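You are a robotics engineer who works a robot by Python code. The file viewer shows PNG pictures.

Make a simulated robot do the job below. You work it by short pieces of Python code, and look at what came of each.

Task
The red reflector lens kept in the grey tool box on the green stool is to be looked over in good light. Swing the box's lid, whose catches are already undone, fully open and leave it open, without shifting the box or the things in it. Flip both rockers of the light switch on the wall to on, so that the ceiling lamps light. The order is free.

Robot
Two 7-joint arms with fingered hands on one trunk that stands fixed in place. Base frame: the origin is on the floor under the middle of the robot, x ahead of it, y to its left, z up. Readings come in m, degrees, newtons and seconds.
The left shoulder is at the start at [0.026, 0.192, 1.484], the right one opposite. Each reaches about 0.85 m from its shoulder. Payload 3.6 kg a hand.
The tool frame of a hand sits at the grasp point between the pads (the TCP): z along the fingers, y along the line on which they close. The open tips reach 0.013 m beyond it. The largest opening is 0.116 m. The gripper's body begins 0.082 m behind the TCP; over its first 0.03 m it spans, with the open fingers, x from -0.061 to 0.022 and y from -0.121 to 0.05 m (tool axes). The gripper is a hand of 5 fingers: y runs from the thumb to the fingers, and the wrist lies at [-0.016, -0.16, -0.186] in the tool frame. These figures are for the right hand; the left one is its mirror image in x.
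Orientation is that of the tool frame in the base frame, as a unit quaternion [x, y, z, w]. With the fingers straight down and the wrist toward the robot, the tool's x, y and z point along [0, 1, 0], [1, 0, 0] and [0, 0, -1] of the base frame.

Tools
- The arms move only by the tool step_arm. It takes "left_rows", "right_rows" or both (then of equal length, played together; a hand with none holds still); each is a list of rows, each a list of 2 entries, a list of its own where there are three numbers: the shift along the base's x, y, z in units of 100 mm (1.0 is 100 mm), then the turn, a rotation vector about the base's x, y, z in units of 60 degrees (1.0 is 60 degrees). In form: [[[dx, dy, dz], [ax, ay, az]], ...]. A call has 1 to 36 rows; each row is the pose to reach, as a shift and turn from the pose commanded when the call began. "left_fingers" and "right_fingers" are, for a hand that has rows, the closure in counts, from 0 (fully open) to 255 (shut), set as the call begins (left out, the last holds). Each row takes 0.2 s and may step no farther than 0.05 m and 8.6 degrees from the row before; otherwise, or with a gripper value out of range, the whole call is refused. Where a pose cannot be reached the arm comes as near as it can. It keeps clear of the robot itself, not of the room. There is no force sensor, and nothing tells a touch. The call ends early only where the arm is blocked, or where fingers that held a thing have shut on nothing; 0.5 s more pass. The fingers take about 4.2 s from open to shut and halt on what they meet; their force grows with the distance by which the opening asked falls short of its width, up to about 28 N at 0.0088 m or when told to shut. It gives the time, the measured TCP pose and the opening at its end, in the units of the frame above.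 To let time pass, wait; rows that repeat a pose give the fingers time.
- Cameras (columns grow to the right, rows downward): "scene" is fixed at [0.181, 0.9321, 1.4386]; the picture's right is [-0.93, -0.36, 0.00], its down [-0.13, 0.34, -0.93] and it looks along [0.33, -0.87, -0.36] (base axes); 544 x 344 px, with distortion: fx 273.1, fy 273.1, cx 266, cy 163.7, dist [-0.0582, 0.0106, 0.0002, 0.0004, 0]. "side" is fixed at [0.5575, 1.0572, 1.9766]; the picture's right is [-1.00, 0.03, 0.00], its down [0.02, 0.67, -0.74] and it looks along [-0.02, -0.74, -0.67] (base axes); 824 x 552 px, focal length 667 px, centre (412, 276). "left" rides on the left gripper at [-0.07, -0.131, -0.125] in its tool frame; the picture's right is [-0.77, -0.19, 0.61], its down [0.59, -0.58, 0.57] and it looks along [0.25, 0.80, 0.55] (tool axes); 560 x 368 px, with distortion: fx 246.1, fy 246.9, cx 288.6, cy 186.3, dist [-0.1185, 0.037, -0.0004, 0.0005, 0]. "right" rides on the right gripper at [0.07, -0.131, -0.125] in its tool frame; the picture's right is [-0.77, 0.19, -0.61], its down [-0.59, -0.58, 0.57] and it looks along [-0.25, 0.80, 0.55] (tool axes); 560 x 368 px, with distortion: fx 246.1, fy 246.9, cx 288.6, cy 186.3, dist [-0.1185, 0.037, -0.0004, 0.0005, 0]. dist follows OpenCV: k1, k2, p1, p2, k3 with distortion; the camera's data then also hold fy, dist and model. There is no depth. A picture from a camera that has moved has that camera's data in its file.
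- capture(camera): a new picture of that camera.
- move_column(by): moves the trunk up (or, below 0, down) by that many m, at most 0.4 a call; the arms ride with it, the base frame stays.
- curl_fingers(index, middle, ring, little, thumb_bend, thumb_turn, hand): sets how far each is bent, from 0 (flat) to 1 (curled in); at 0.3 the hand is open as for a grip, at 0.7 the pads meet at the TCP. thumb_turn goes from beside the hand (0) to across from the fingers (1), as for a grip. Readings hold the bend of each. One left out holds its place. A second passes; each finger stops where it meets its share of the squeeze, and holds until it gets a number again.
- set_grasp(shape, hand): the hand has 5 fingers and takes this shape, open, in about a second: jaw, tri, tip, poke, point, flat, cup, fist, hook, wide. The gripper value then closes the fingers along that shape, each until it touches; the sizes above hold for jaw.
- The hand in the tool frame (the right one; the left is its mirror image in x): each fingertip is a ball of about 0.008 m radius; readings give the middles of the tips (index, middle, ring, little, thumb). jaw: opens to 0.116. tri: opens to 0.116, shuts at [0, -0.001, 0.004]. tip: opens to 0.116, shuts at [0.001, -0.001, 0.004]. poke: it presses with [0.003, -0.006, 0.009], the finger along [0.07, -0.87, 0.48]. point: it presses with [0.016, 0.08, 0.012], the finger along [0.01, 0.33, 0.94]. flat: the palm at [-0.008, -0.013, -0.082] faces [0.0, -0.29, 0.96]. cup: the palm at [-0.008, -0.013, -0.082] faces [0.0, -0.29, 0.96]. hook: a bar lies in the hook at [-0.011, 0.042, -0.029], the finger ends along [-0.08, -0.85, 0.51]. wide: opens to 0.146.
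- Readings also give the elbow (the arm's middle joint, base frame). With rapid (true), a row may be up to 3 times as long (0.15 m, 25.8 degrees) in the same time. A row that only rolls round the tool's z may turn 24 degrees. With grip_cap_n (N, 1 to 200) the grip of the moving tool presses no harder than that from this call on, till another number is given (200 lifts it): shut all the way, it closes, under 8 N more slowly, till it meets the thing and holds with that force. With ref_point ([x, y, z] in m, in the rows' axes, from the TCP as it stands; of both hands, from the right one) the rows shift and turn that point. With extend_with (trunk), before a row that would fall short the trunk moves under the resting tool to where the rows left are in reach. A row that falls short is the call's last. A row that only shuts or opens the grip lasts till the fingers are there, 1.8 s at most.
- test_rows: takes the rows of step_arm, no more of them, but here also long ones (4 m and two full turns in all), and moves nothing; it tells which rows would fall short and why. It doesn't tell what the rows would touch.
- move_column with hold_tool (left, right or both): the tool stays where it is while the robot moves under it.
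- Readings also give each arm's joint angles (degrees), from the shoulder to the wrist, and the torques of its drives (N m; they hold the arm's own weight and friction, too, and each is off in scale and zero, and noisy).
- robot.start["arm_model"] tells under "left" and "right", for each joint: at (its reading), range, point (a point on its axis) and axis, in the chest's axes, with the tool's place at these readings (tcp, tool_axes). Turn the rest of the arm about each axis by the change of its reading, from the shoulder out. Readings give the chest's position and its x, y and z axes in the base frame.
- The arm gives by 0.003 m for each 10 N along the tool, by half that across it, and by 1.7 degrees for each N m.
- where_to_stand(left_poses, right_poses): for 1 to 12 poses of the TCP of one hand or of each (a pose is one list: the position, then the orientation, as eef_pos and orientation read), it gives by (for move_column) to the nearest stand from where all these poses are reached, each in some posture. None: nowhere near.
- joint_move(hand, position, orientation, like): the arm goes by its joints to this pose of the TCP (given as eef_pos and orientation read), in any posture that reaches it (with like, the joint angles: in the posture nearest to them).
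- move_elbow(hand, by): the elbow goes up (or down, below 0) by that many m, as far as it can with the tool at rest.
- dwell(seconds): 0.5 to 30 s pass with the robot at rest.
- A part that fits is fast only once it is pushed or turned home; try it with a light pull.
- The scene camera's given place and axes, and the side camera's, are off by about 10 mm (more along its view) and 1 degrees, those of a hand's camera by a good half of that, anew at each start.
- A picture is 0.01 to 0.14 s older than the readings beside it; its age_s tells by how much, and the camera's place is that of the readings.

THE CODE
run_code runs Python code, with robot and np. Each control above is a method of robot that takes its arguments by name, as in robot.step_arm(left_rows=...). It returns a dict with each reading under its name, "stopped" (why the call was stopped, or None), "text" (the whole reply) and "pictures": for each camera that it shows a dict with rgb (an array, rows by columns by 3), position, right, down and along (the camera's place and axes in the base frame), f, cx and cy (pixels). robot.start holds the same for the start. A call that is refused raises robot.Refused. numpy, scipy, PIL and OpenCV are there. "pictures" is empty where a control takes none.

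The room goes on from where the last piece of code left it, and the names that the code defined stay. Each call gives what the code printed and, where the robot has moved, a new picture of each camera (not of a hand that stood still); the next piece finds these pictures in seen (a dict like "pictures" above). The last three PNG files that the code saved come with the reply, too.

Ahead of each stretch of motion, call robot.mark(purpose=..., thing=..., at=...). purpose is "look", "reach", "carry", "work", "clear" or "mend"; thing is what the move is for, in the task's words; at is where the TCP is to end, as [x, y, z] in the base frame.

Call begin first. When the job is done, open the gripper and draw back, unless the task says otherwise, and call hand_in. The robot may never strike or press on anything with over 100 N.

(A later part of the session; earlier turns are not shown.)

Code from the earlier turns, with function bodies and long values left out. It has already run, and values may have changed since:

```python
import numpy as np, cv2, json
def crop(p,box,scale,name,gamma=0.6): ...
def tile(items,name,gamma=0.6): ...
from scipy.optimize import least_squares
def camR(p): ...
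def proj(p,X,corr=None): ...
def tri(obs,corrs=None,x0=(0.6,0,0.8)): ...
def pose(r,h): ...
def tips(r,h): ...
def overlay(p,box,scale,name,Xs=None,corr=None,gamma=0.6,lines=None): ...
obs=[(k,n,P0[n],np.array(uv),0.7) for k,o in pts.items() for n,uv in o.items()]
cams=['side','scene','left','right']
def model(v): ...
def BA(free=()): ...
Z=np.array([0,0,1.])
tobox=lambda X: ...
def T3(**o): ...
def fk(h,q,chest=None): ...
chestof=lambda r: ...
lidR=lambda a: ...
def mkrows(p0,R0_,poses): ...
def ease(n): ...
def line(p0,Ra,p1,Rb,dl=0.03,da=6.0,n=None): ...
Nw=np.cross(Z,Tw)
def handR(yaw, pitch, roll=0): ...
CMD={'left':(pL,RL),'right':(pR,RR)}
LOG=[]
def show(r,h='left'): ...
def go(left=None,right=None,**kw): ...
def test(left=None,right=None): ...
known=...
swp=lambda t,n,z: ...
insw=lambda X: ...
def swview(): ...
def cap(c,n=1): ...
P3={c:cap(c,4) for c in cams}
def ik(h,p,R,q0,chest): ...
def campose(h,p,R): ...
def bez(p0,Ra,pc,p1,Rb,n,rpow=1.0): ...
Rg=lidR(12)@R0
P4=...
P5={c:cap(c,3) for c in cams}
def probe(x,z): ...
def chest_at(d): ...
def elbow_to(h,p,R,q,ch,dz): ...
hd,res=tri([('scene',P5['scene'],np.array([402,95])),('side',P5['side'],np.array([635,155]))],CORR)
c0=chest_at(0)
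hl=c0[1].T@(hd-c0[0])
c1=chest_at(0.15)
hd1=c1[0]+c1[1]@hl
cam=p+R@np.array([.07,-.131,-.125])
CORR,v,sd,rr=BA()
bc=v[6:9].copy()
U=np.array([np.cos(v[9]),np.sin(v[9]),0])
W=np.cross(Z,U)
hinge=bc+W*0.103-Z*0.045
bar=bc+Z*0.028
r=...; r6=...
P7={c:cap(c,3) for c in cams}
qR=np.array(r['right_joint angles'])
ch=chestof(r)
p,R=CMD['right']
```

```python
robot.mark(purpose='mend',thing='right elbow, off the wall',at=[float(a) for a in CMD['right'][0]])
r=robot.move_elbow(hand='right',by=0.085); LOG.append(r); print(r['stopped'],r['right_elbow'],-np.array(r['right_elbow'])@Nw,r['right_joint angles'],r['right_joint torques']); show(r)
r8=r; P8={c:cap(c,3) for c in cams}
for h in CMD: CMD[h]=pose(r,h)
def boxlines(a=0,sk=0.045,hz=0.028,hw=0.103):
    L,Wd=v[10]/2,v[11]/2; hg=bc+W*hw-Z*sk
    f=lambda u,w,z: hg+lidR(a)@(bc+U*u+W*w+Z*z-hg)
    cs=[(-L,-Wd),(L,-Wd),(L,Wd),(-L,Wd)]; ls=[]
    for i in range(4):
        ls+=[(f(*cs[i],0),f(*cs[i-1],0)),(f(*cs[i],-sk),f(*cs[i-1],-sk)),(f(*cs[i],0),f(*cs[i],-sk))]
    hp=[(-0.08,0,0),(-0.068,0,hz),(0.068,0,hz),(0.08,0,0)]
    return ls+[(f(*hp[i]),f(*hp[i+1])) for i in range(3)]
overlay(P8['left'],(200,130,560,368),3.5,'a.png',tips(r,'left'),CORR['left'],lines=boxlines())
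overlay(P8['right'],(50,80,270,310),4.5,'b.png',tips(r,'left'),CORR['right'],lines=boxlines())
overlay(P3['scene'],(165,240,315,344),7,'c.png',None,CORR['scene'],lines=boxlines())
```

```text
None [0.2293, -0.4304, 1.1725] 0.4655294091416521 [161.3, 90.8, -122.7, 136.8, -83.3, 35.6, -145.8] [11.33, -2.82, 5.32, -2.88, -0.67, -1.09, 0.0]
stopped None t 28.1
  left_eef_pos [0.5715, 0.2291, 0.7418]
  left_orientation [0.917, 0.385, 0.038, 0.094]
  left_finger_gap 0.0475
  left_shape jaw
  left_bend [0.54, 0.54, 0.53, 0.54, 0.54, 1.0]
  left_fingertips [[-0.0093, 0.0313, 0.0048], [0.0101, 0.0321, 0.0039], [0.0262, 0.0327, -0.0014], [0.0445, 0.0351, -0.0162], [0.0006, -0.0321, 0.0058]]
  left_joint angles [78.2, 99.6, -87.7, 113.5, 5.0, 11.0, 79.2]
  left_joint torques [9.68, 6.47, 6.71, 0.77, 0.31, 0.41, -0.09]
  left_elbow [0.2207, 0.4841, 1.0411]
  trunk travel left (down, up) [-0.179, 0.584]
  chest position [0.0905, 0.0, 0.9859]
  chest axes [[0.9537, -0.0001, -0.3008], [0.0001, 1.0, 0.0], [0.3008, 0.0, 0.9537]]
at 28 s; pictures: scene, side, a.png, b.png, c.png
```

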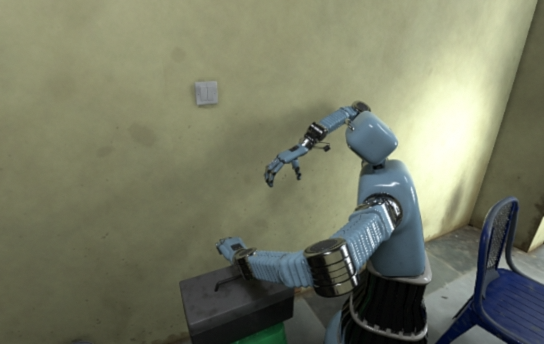

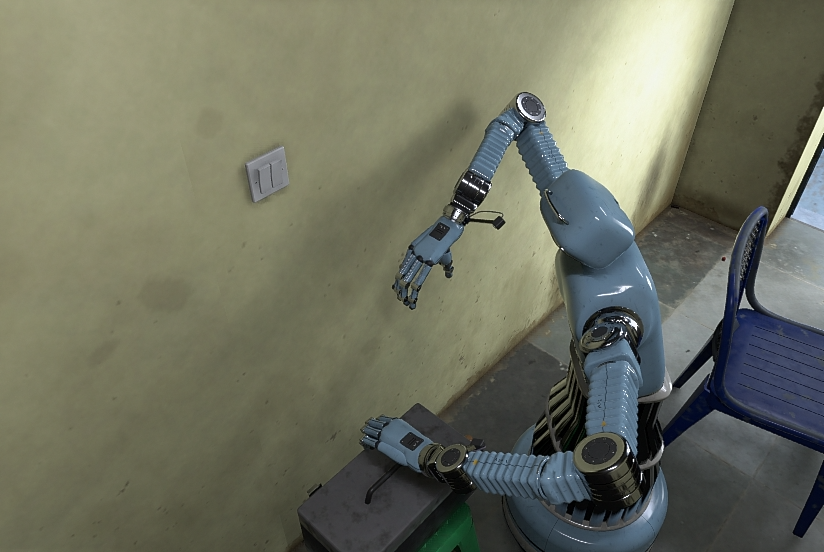

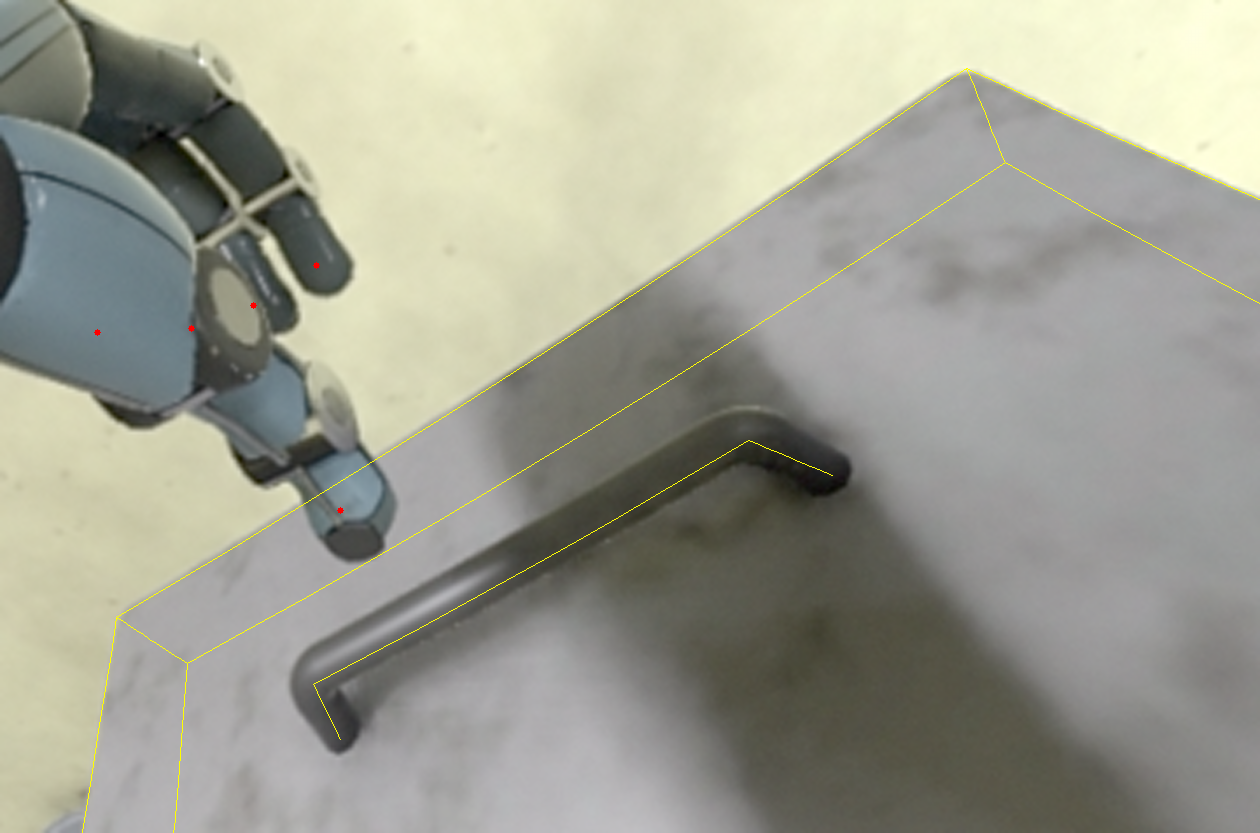

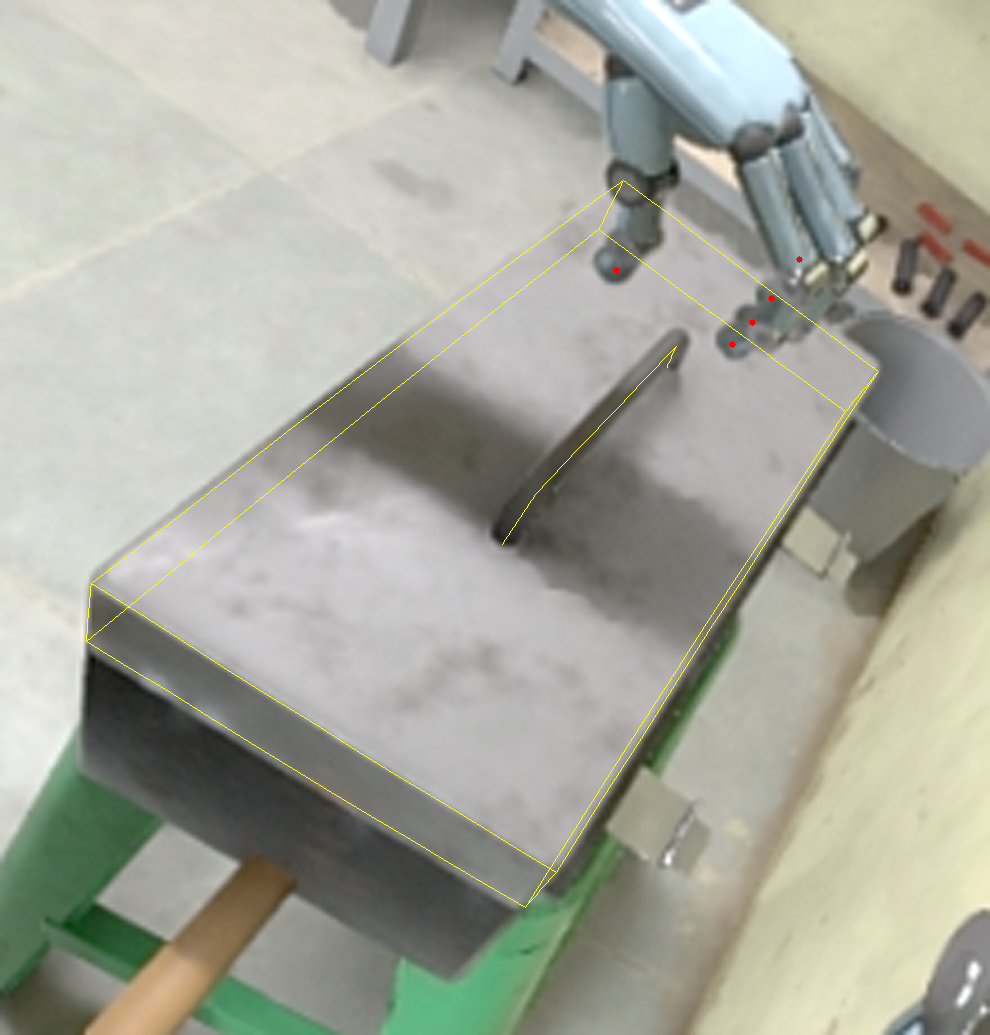

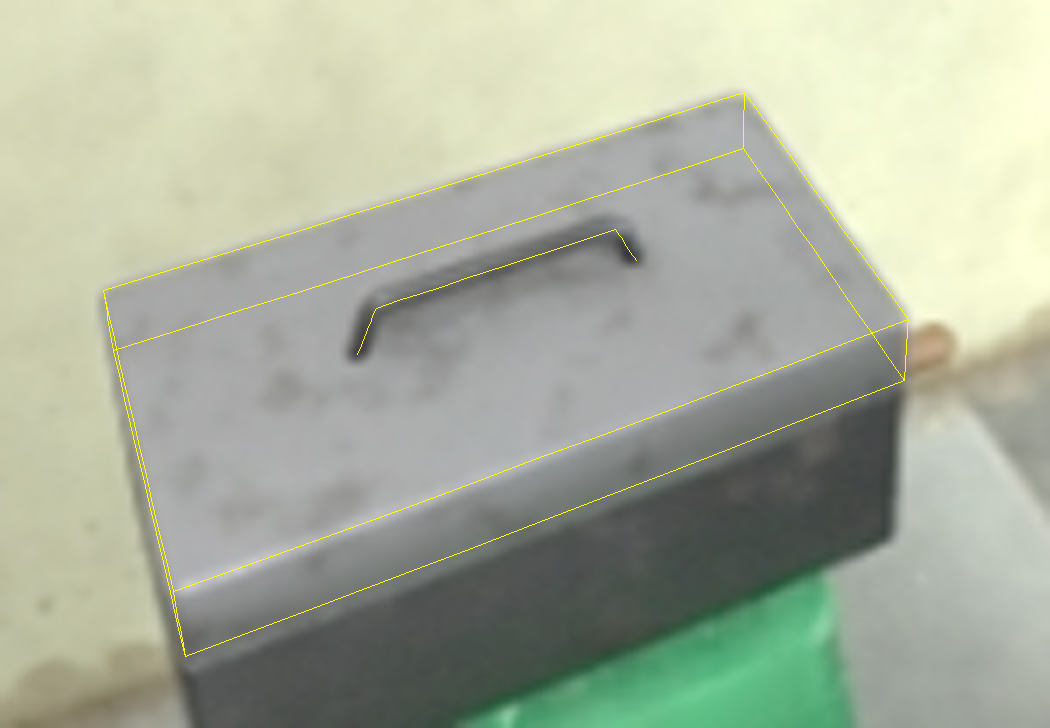

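```python
for k,uv in dict(A=(967,64),C=(117,613),H1=(340,735),H2=(828,473)).items():
    obs.append((k,'left',P8['left'],np.array([200+uv[0]/3.5,130+uv[1]/3.5]),0.9))
for k,uv in dict(A=(553,866),B=(90,576),C=(878,368),D=(622,178),H2=(505,535)).items():
    obs.append((k,'right',P8['right'],np.array([50+uv[0]/4.5,80+uv[1]/4.5]),0.8))
t8=tips(r8,'left')
known+=[('right',P8['right'],t8[0],(50+733/4.5,80+343/4.5)),('right',P8['right'],t8[4],(50+615/4.5,80+265/4.5)),('left',P8['left'],t8[0],(200+323/3.5,130+267/3.5))]
CORR,v,sd,rr=BA(); print(v[6:13],sd[6:13],CORR)
bc=v[6:9].copy(); U=np.array([np.cos(v[9]),np.sin(v[9]),0]); W=np.cross(Z,U)
def ldist(p,n,a,b,uv):
    L=proj(p,np.linspace(a,b,200),CORR[n]); i=np.clip(np.argmin(np.linalg.norm(L-uv,axis=1)),1,198); d=L[i+1]-L[i-1]; d/=np.linalg.norm(d); e=uv-L[i]; return d[0]*e[1]-d[1]*e[0]
bo=[('left',P8['left'],(200+400/3.5,130+623/3.5)),('left',P8['left'],(200+650/3.5,130+480/3.5)),('right',P8['right'],(50+600/4.5,80+419/4.5)),('scene',P3['scene'],(165+490/7,240+263/7)),('side',P3['side'],(280+560/5,385+429/5))]
s=least_squares(lambda x:[ldist(p,n,bc+W*x[0]+Z*x[1]-U*.07,bc+W*x[0]+Z*x[1]+U*.07,np.array(uv)) for n,p,uv in bo],[0,0.03],diff_step=1e-3,x_scale=0.01); print('bar',s.x,s.fun)
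so=[('scene',P3['scene'],(165+195/7,240+667/7)),('scene',P3['scene'],(165+895/7,240+392/7)),('side',P3['side'],(280+995/5,385+397/5)),('side',P3['side'],(280+575/5,385+830/5)),('right',P8['right'],(50+86/4.5,80+644/4.5))]
s2=least_squares(lambda x:[ldist(p,n,bc+W*x[0]+Z*x[1]-U*.21,bc+W*x[0]+Z*x[1]+U*.21,np.array(uv)) for n,p,uv in so],[0.1,-0.05],x_scale=0.01); print('skirt',s2.x,s2.fun)
bar=bc+W*s.x[0]+Z*s.x[1]; hinge=bc+W*0.105+Z*s2.x[1]
R0=np.array([np.cross(-W,-Z),-W,-Z]).T
def swing(a,ha=None,bt=None):
    if ha is None: ha=np.interp(a,[0,80,110,130],[12,60,70,72])
    if bt is None: bt=np.array([0.008,0.004,np.interp(a,[0,80],[-0.012,-0.015])])
    R=lidR(ha)@R0; return hinge+lidR(a)@(bar-hinge)-R@bt,R
print(test(left=line(*CMD['left'],*swing(0),n=6)+[swing(a) for a in np.arange(5,131,5)]))
```

```text
[0.5706 0.2297 0.6267 0.7896 0.3917 0.2015 0.1582] [0.0009 0.0009 0.0012 0.0027 0.0012 0.0009 0.0011] {'side': array([ 0.006 , -0.0042, -0.0011,  0.0038, -0.0008,  0.0022]), 'scene': array([-0.0093,  0.0007,  0.0149, -0.0103,  0.01  ,  0.0036]), 'left': array([ 0.003 , -0.0025,  0.0047, -0.0003, -0.0087, -0.0066]), 'right': array([ 0.0054, -0.0002, -0.0017,  0.0066, -0.0089, -0.0064])}
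bar [0.0003 0.0323] [-0.2652  0.1144 -0.0774  0.2316  0.2698]
skirt [ 0.1017 -0.054 ] [ 0.0757  0.7522 -0.3369 -0.3664  0.1992]
left hand would fall short: row 31, 32 (row 31: joint 6 at its end (1 is at the shoulder); short by 0.011 m and 1.0 degrees; the last pose is in reach with the trunk moved by -0.1 m; with extend_with the robot looks for a place from which the rows are in reach)
left fingertips at the last pose, as now bent (base frame): [[0.409, 0.367, 0.616], [0.422, 0.381, 0.617], [0.431, 0.396, 0.62], [0.433, 0.418, 0.626], [0.402, 0.387, 0.556]]
at 28 s; pictures: scene, side
```

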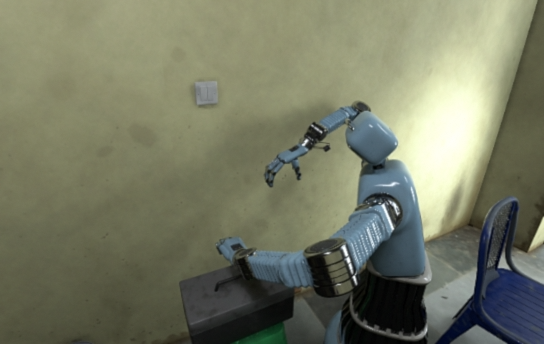

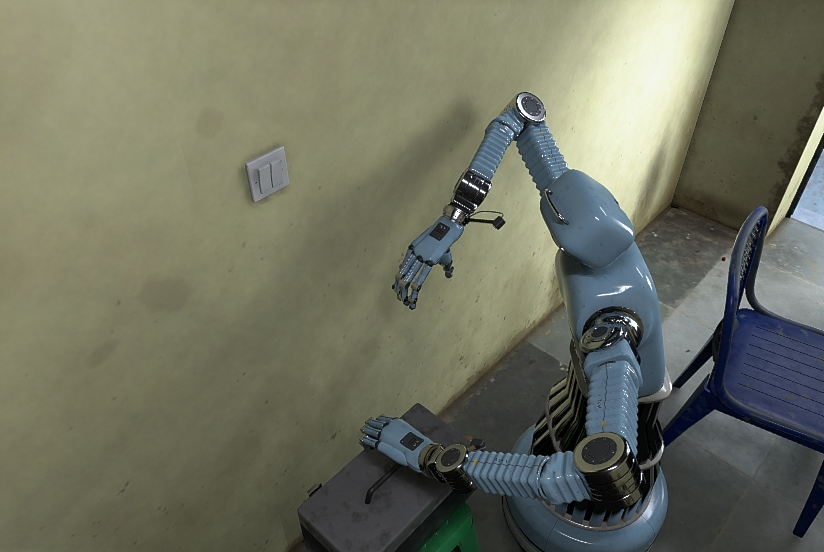

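```python
def swing(a,ha=None,bt=None):
    if ha is None: ha=np.interp(a,[0,80,110,130],[5,60,70,72])
    if bt is None: bt=np.array([0.008,np.interp(a,[0,80],[0.002,0.004]),np.interp(a,[0,80],[-0.011,-0.015])])
    R=lidR(ha)@R0; return hinge+lidR(a)@(bar-hinge)-R@bt,R
pl=line(*CMD['left'],*swing(0),n=7)
robot.mark(purpose='reach',thing="handle of the tool box's lid",at=[float(a) for a in pl[-1][0]])
r=go(left=pl,left_fingers=180); show(r); print(r['right_elbow'],tobox(tips(r,'left')))
def views(r,a):
    Pn={c:cap(c,2) for c in cams}
    ls=boxlines(a,0.054,0.0323,0.105)
    overlay(Pn['left'],(180,90,440,330),4,'a.png',tips(r,'left'),CORR['left'],lines=ls)
    overlay(Pn['right'],(30,70,270,310),4.2,'b.png',tips(r,'left'),CORR['right'],lines=ls)
    return Pn
P9=views(r,0)
```

```text
stopped None t 29.9
  left_eef_pos [0.5644, 0.2267, 0.6464]
  left_orientation [0.922, 0.385, 0.017, 0.041]
  left_finger_gap 0.0336
  left_shape jaw
  left_bend [0.58, 0.58, 0.58, 0.58, 0.58, 1.0]
  left_fingertips [[-0.0092, 0.0251, 0.0052], [0.0104, 0.0245, 0.0039], [0.0275, 0.0257, -0.0011], [0.0445, 0.0289, -0.0165], [-0.0002, -0.025, 0.0049]]
  left_joint angles [71.8, 89.9, -89.3, 108.3, 3.6, 5.5, 75.0]
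  left_joint torques [10.49, 7.72, 6.44, 1.66, 0.19, 0.51, -0.16]
  left_elbow [0.2565, 0.4742, 1.0018]
  trunk travel left (down, up) [-0.179, 0.584]
  chest position [0.0904, 0.0001, 0.9859]
  chest axes [[0.9537, 0.0, -0.3008], [0.0, 1.0, -0.0001], [0.3008, 0.0001, 0.9537]]
[0.2293, -0.4304, 1.1725] [[-0.0157 -0.0232  0.0167]
 [ 0.0039 -0.0224  0.018 ]
 [ 0.021  -0.0231  0.0231]
 [ 0.0381 -0.0249  0.0387]
 [-0.0067  0.0268  0.0126]]
at 30 s; pictures: scene, left, side, a.png, b.png
```

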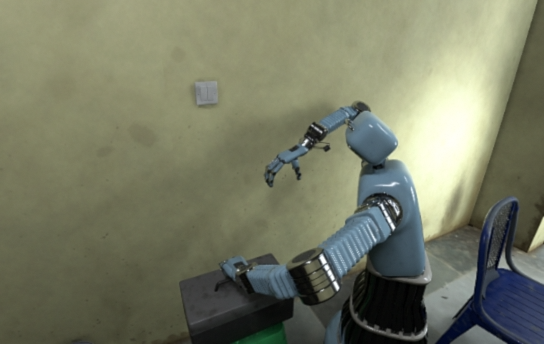

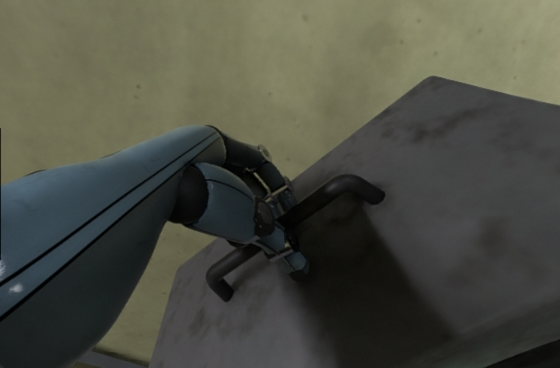

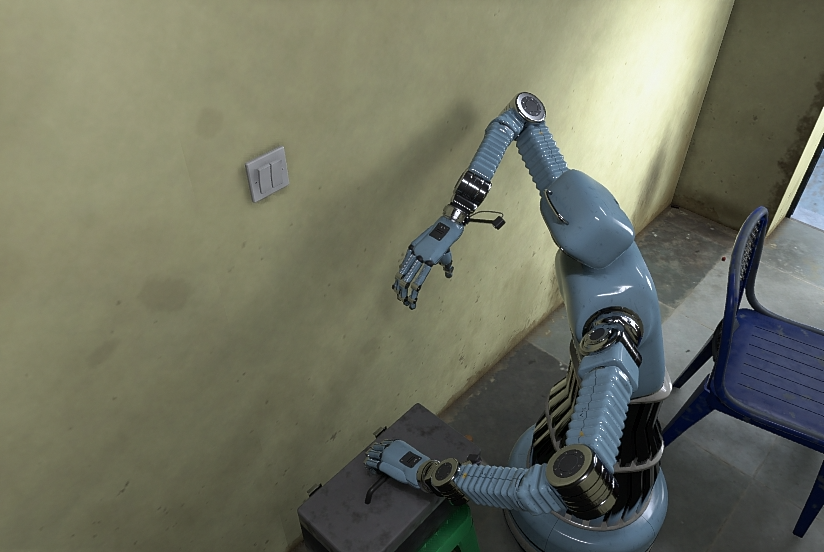

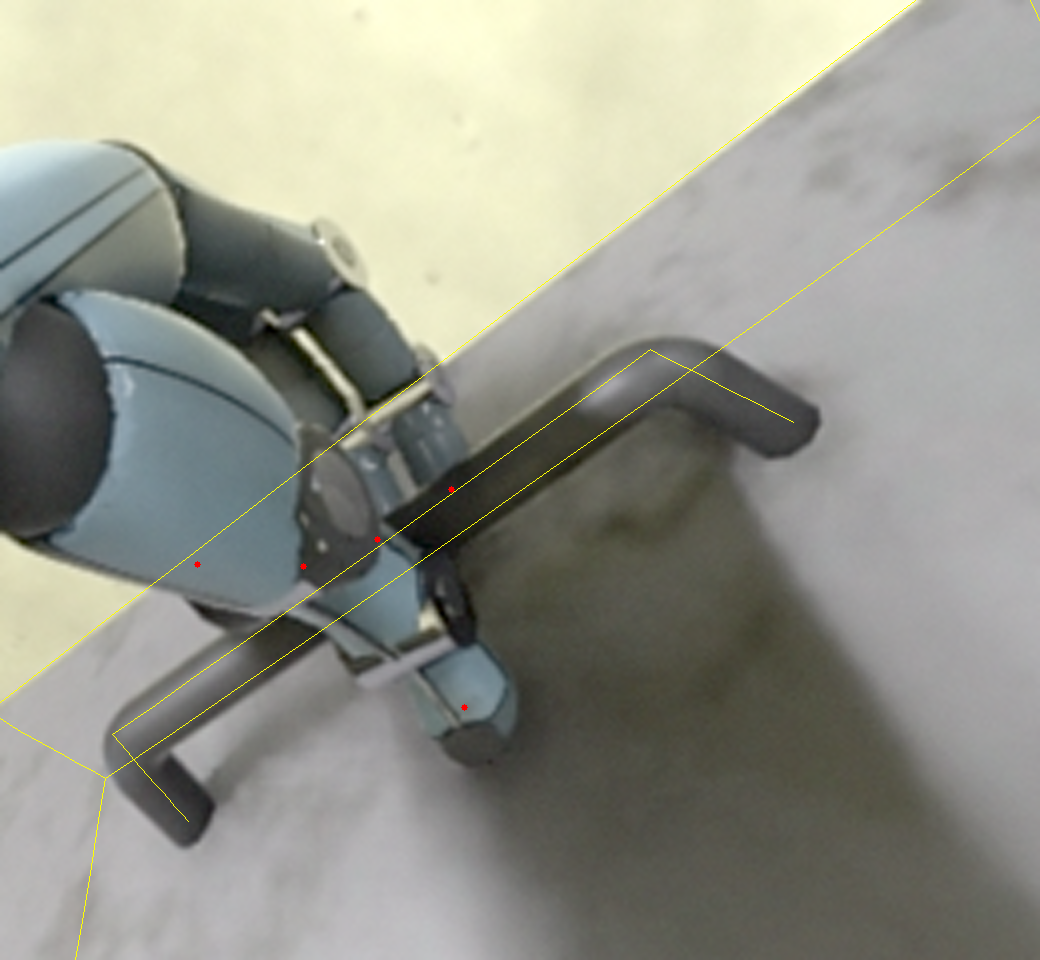

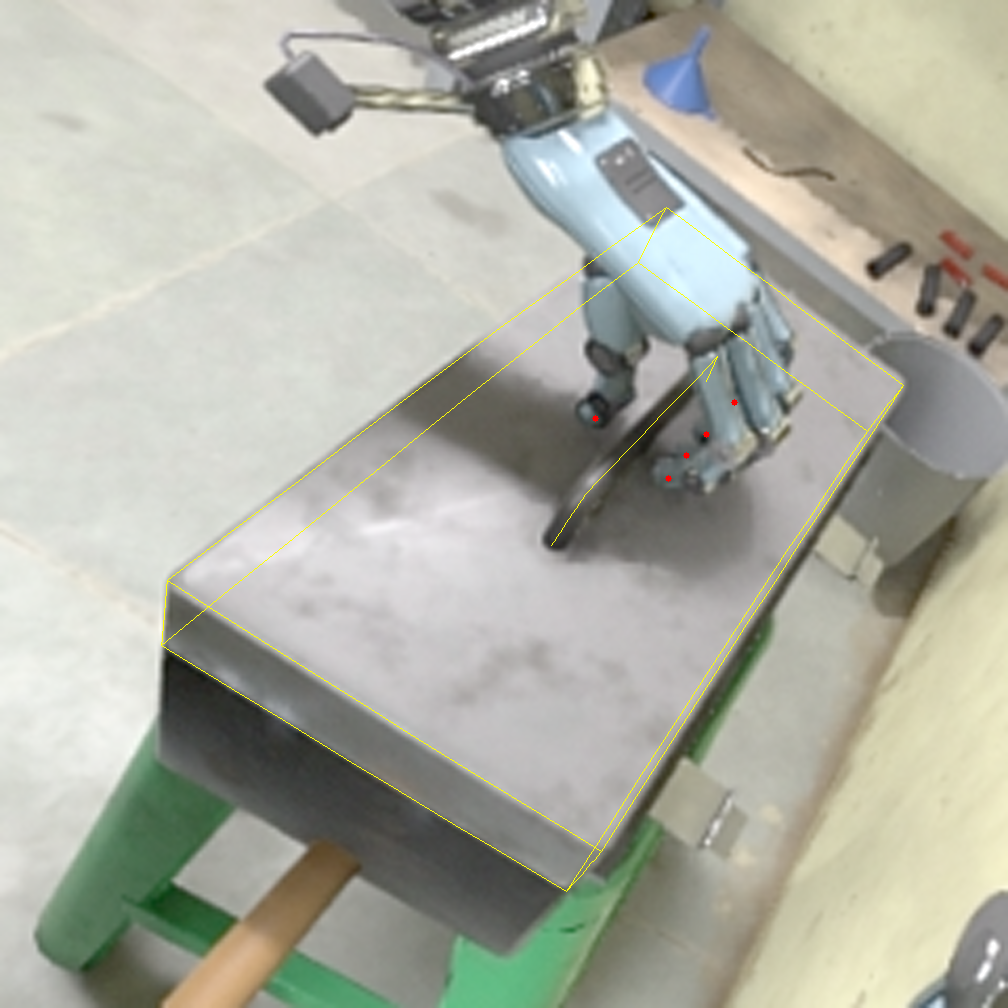

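```python
r=robot.curl_fingers(index=0.7,middle=0.7,ring=0.66,thumb_bend=0.69,hand='left'); LOG.append(r); show(r); print(tobox(tips(r,'left')))
P10=views(r,0)
```

```text
stopped None t 31.2
  left_eef_pos [0.5657, 0.2238, 0.6464]
  left_orientation [0.922, 0.384, 0.017, 0.041]
  left_finger_gap 0.0032
  left_shape fingers
  left_bend [0.71, 0.7, 0.67, 0.58, 0.63, 1.0]
  left_fingertips [[-0.0088, 0.0059, 0.0047], [0.0106, 0.0059, 0.0048], [0.0282, 0.0133, 0.0003], [0.0445, 0.0289, -0.0165], [-0.0019, -0.011, 0.0036]]
  left_joint angles [71.9, 89.8, -89.4, 108.3, 3.6, 5.4, 75.0]
  left_joint torques [9.89, 9.3, 5.92, 1.25, 0.15, 0.44, -0.16]
  left_elbow [0.2569, 0.4762, 0.9973]
  trunk travel left (down, up) [-0.179, 0.584]
  chest position [0.0909, -0.0002, 0.9859]
  chest axes [[0.9536, -0.0009, -0.3012], [0.001, 1.0, 0.0001], [0.3012, -0.0004, 0.9536]]
[[-0.0164 -0.0069  0.0155]
 [ 0.003  -0.007   0.0154]
 [ 0.0206 -0.0139  0.0206]
 [ 0.0369 -0.028   0.0387]
 [-0.0095  0.01    0.0151]]
at 31 s; pictures: scene, left, side, a.png, b.png
```

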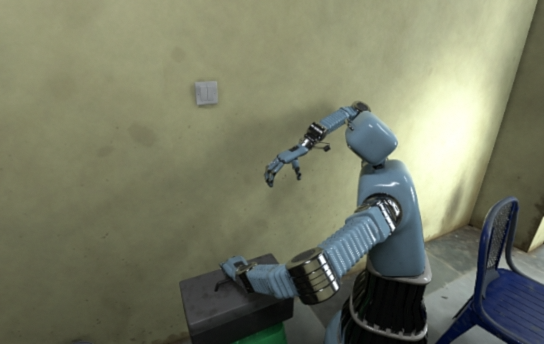

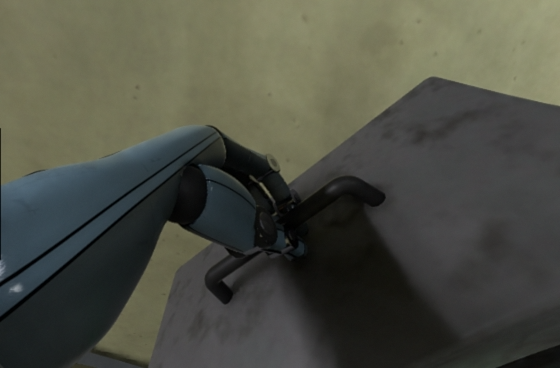

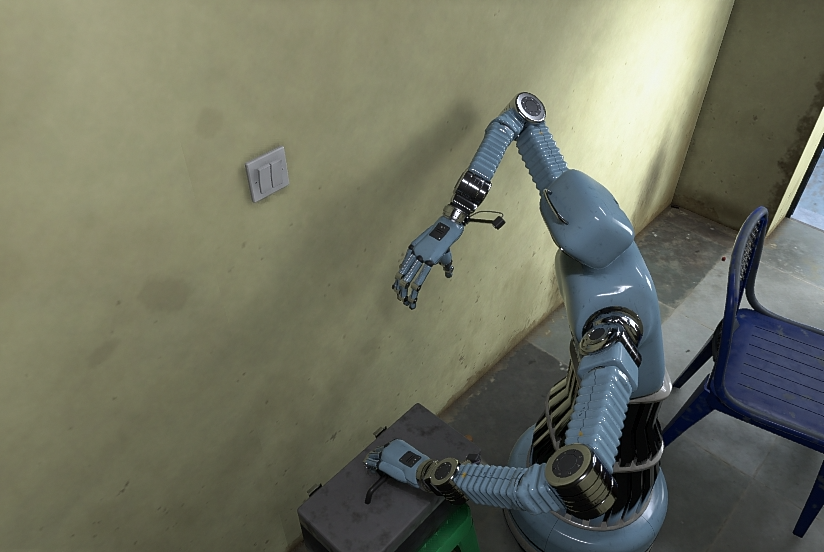

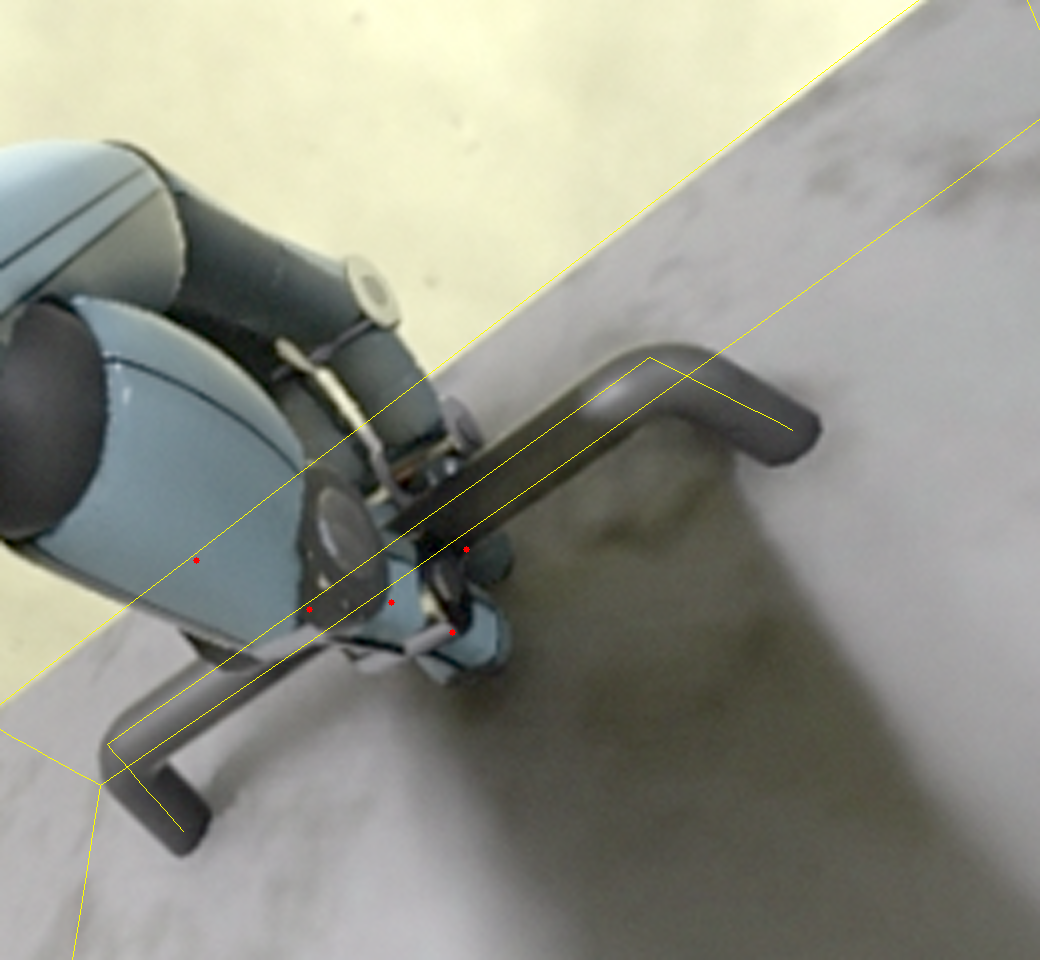

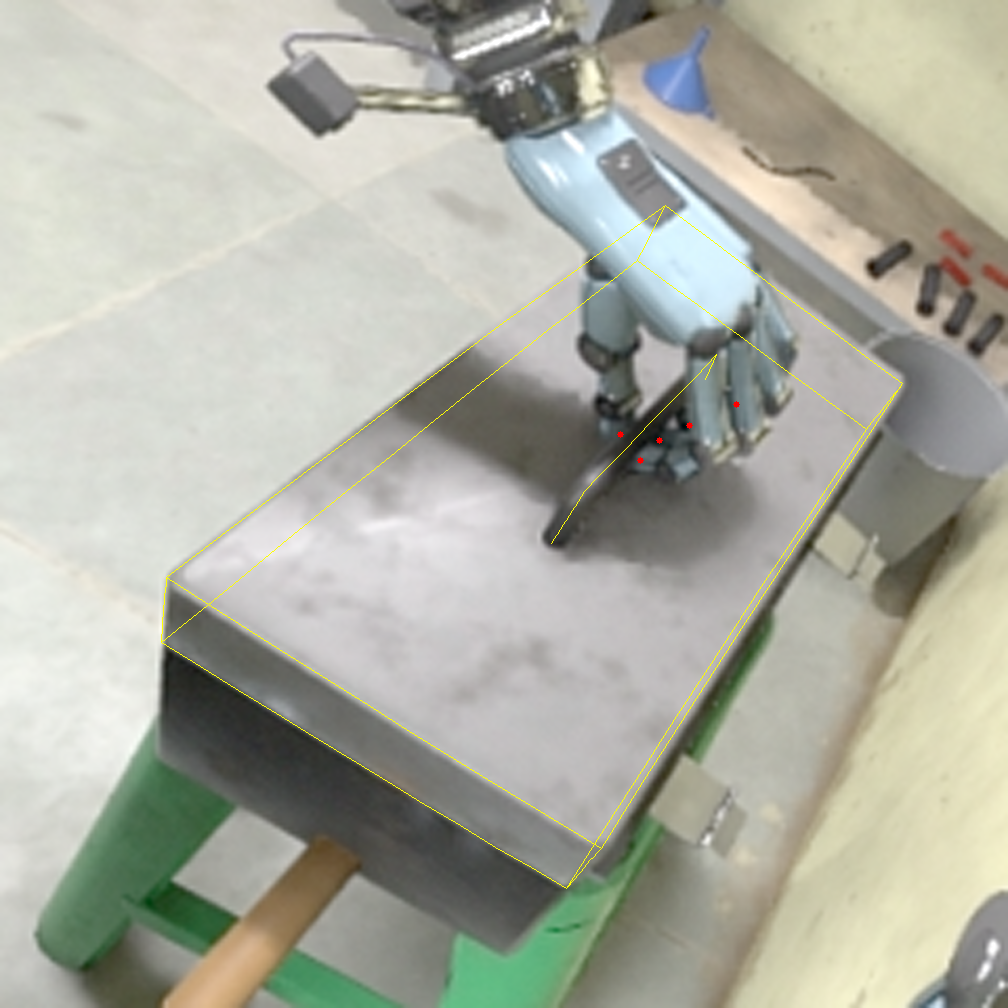

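```python
def swing(a,ha=None,bt=None):
    if ha is None: ha=np.interp(a,[0,80,110,130],[5,60,70,72])
    if bt is None: bt=np.array([0.008,np.interp(a,[0,80],[0.0055,0.008]),np.interp(a,[0,80],[-0.0125,-0.017])])
    R=lidR(ha)@R0; return hinge+lidR(a)@(bar-hinge)-R@bt,R
pl=[swing(a) for a in(1.5,4,8,13,18,23,28,33,37,40)]
robot.mark(purpose='work',thing="tool box's lid",at=[float(a) for a in pl[-1][0]])
r=go(left=pl); show(r); print(r['right_elbow'],(pose(r,'left')[0]-pl[-1][0])@np.array([U,W,Z]).T)
P11=views(r,40)
```

```text
stopped None t 33.7
  left_eef_pos [0.5108, 0.279, 0.6897]
  left_orientation [0.886, 0.367, 0.108, 0.261]
  left_finger_gap 0.0043
  left_shape fingers
  left_bend [0.7, 0.7, 0.69, 0.58, 0.68, 1.0]
  left_fingertips [[-0.0083, 0.0067, 0.0042], [0.0102, 0.0079, 0.0041], [0.0266, 0.0102, 0.0003], [0.0445, 0.0289, -0.0165], [-0.0019, -0.011, 0.0036]]
  left_joint angles [4.9, 87.7, -28.0, 102.4, 31.4, 37.6, 33.8]
  left_joint torques [5.75, 10.9, 5.51, 2.21, 0.47, 1.66, -0.08]
  left_elbow [0.1388, 0.501, 0.9454]
  trunk travel left (down, up) [-0.179, 0.584]
  chest position [0.0905, 0.0001, 0.9859]
  chest axes [[0.9536, -0.0001, -0.3009], [0.0, 1.0, -0.0001], [0.3009, 0.0001, 0.9536]]
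[0.2277, -0.4305, 1.1711] [ 0.0009 -0.0008 -0.0004]
at 34 s; pictures: scene, left, side, a.png, b.png
```

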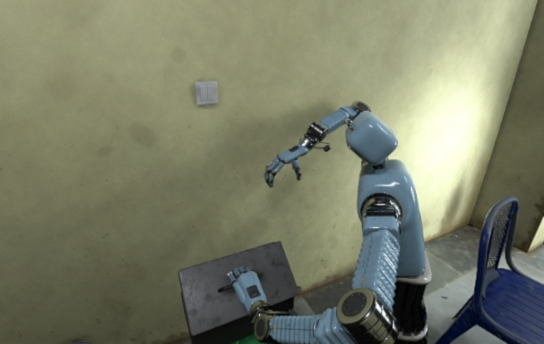

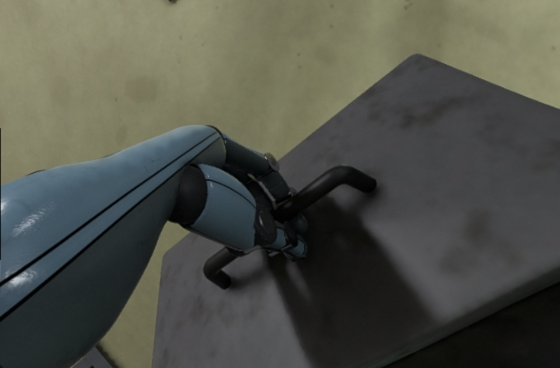

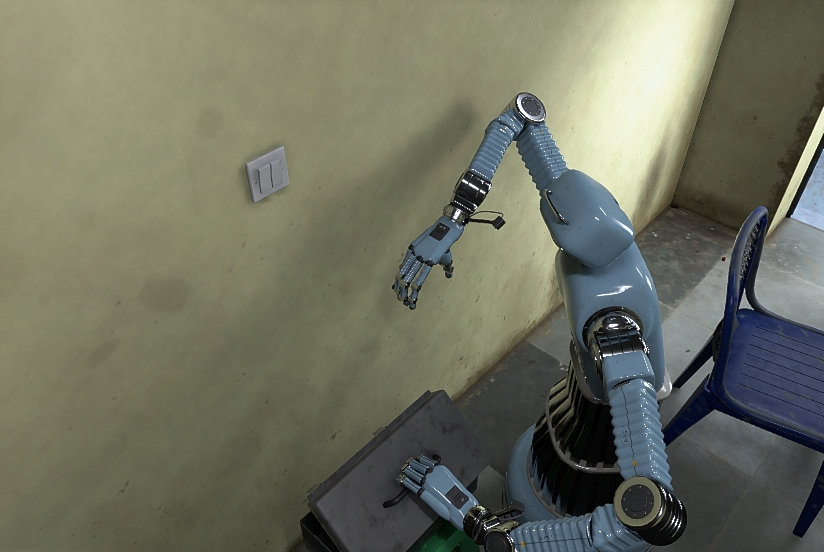

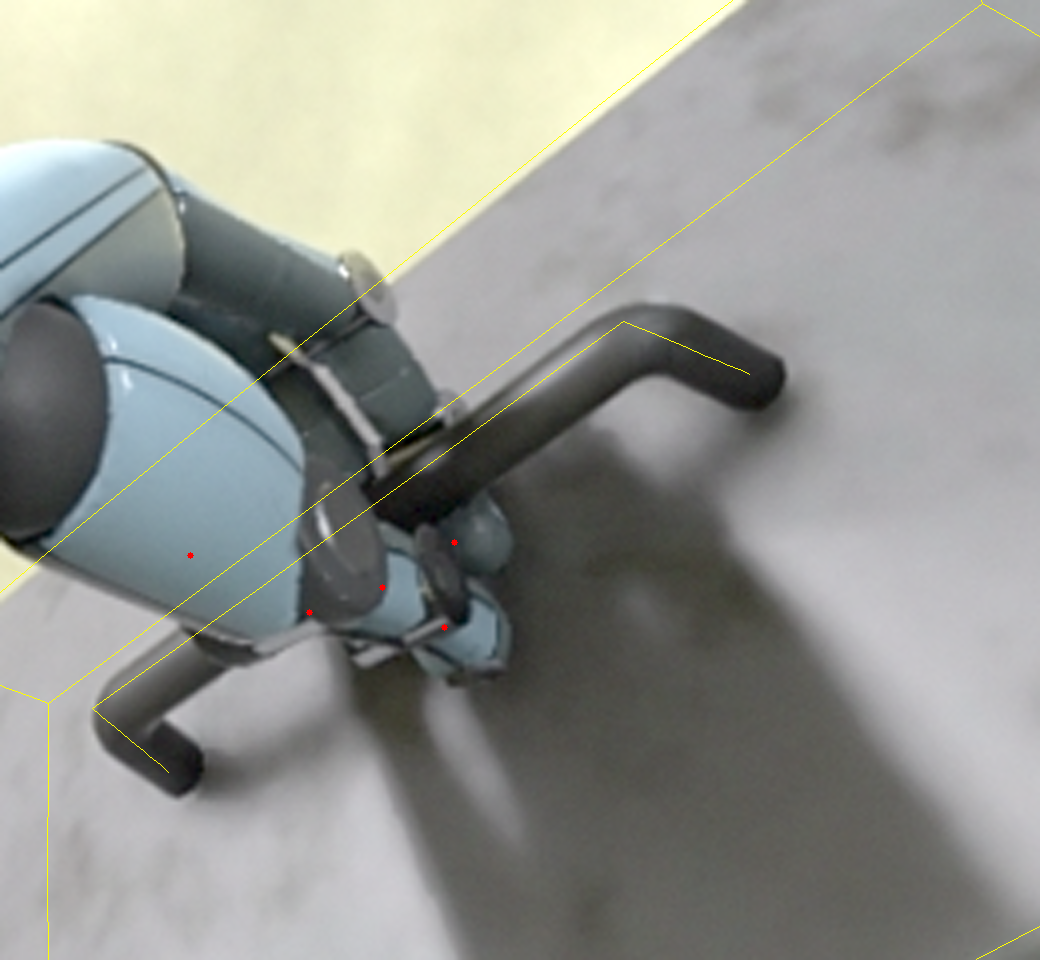

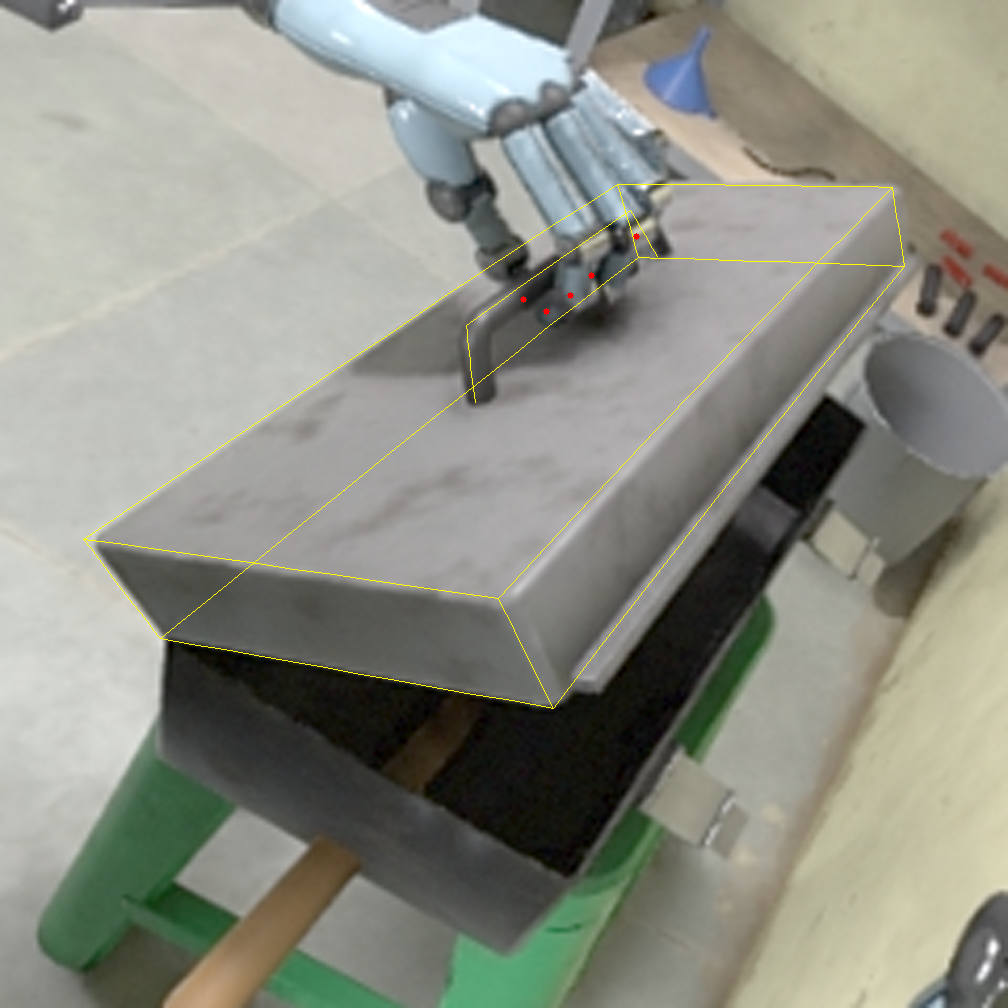

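```python
pl=[swing(a) for a in(43,47,52,57,62,67,72,77,82,86,89,91)]
robot.mark(purpose='work',thing="tool box's lid",at=[float(a) for a in pl[-1][0]])
r=go(left=pl); show(r); print(r['right_elbow'],(pose(r,'left')[0]-pl[-1][0])@np.array([U,W,Z]).T)
P12=views(r,91)
```

```text
stopped None t 36.8
  left_eef_pos [0.4348, 0.3514, 0.6619]
  left_orientation [0.783, 0.326, 0.204, 0.488]
  left_finger_gap 0.0047
  left_shape fingers
  left_bend [0.7, 0.69, 0.66, 0.58, 0.63, 1.0]
  left_fingertips [[-0.0087, 0.0081, 0.0053], [0.0102, 0.0083, 0.0052], [0.0266, 0.0137, -0.0011], [0.0445, 0.0289, -0.0165], [-0.0019, -0.011, 0.0036]]
  left_joint angles [4.1, 62.6, -28.9, 65.8, 24.6, 87.2, 33.8]
  left_joint torques [4.42, 11.27, 4.14, 2.84, 0.86, 1.02, -0.18]
  left_elbow [0.104, 0.461, 0.8218]
  trunk travel left (down, up) [-0.179, 0.584]
  chest position [0.0901, 0.0002, 0.986]
  chest axes [[0.9538, 0.0002, -0.3004], [-0.0003, 1.0, -0.0002], [0.3004, 0.0003, 0.9538]]
[0.2306, -0.4338, 1.1724] [-0.0012  0.0007  0.0007]
at 37 s; pictures: scene, left, side, a.png, b.png
```

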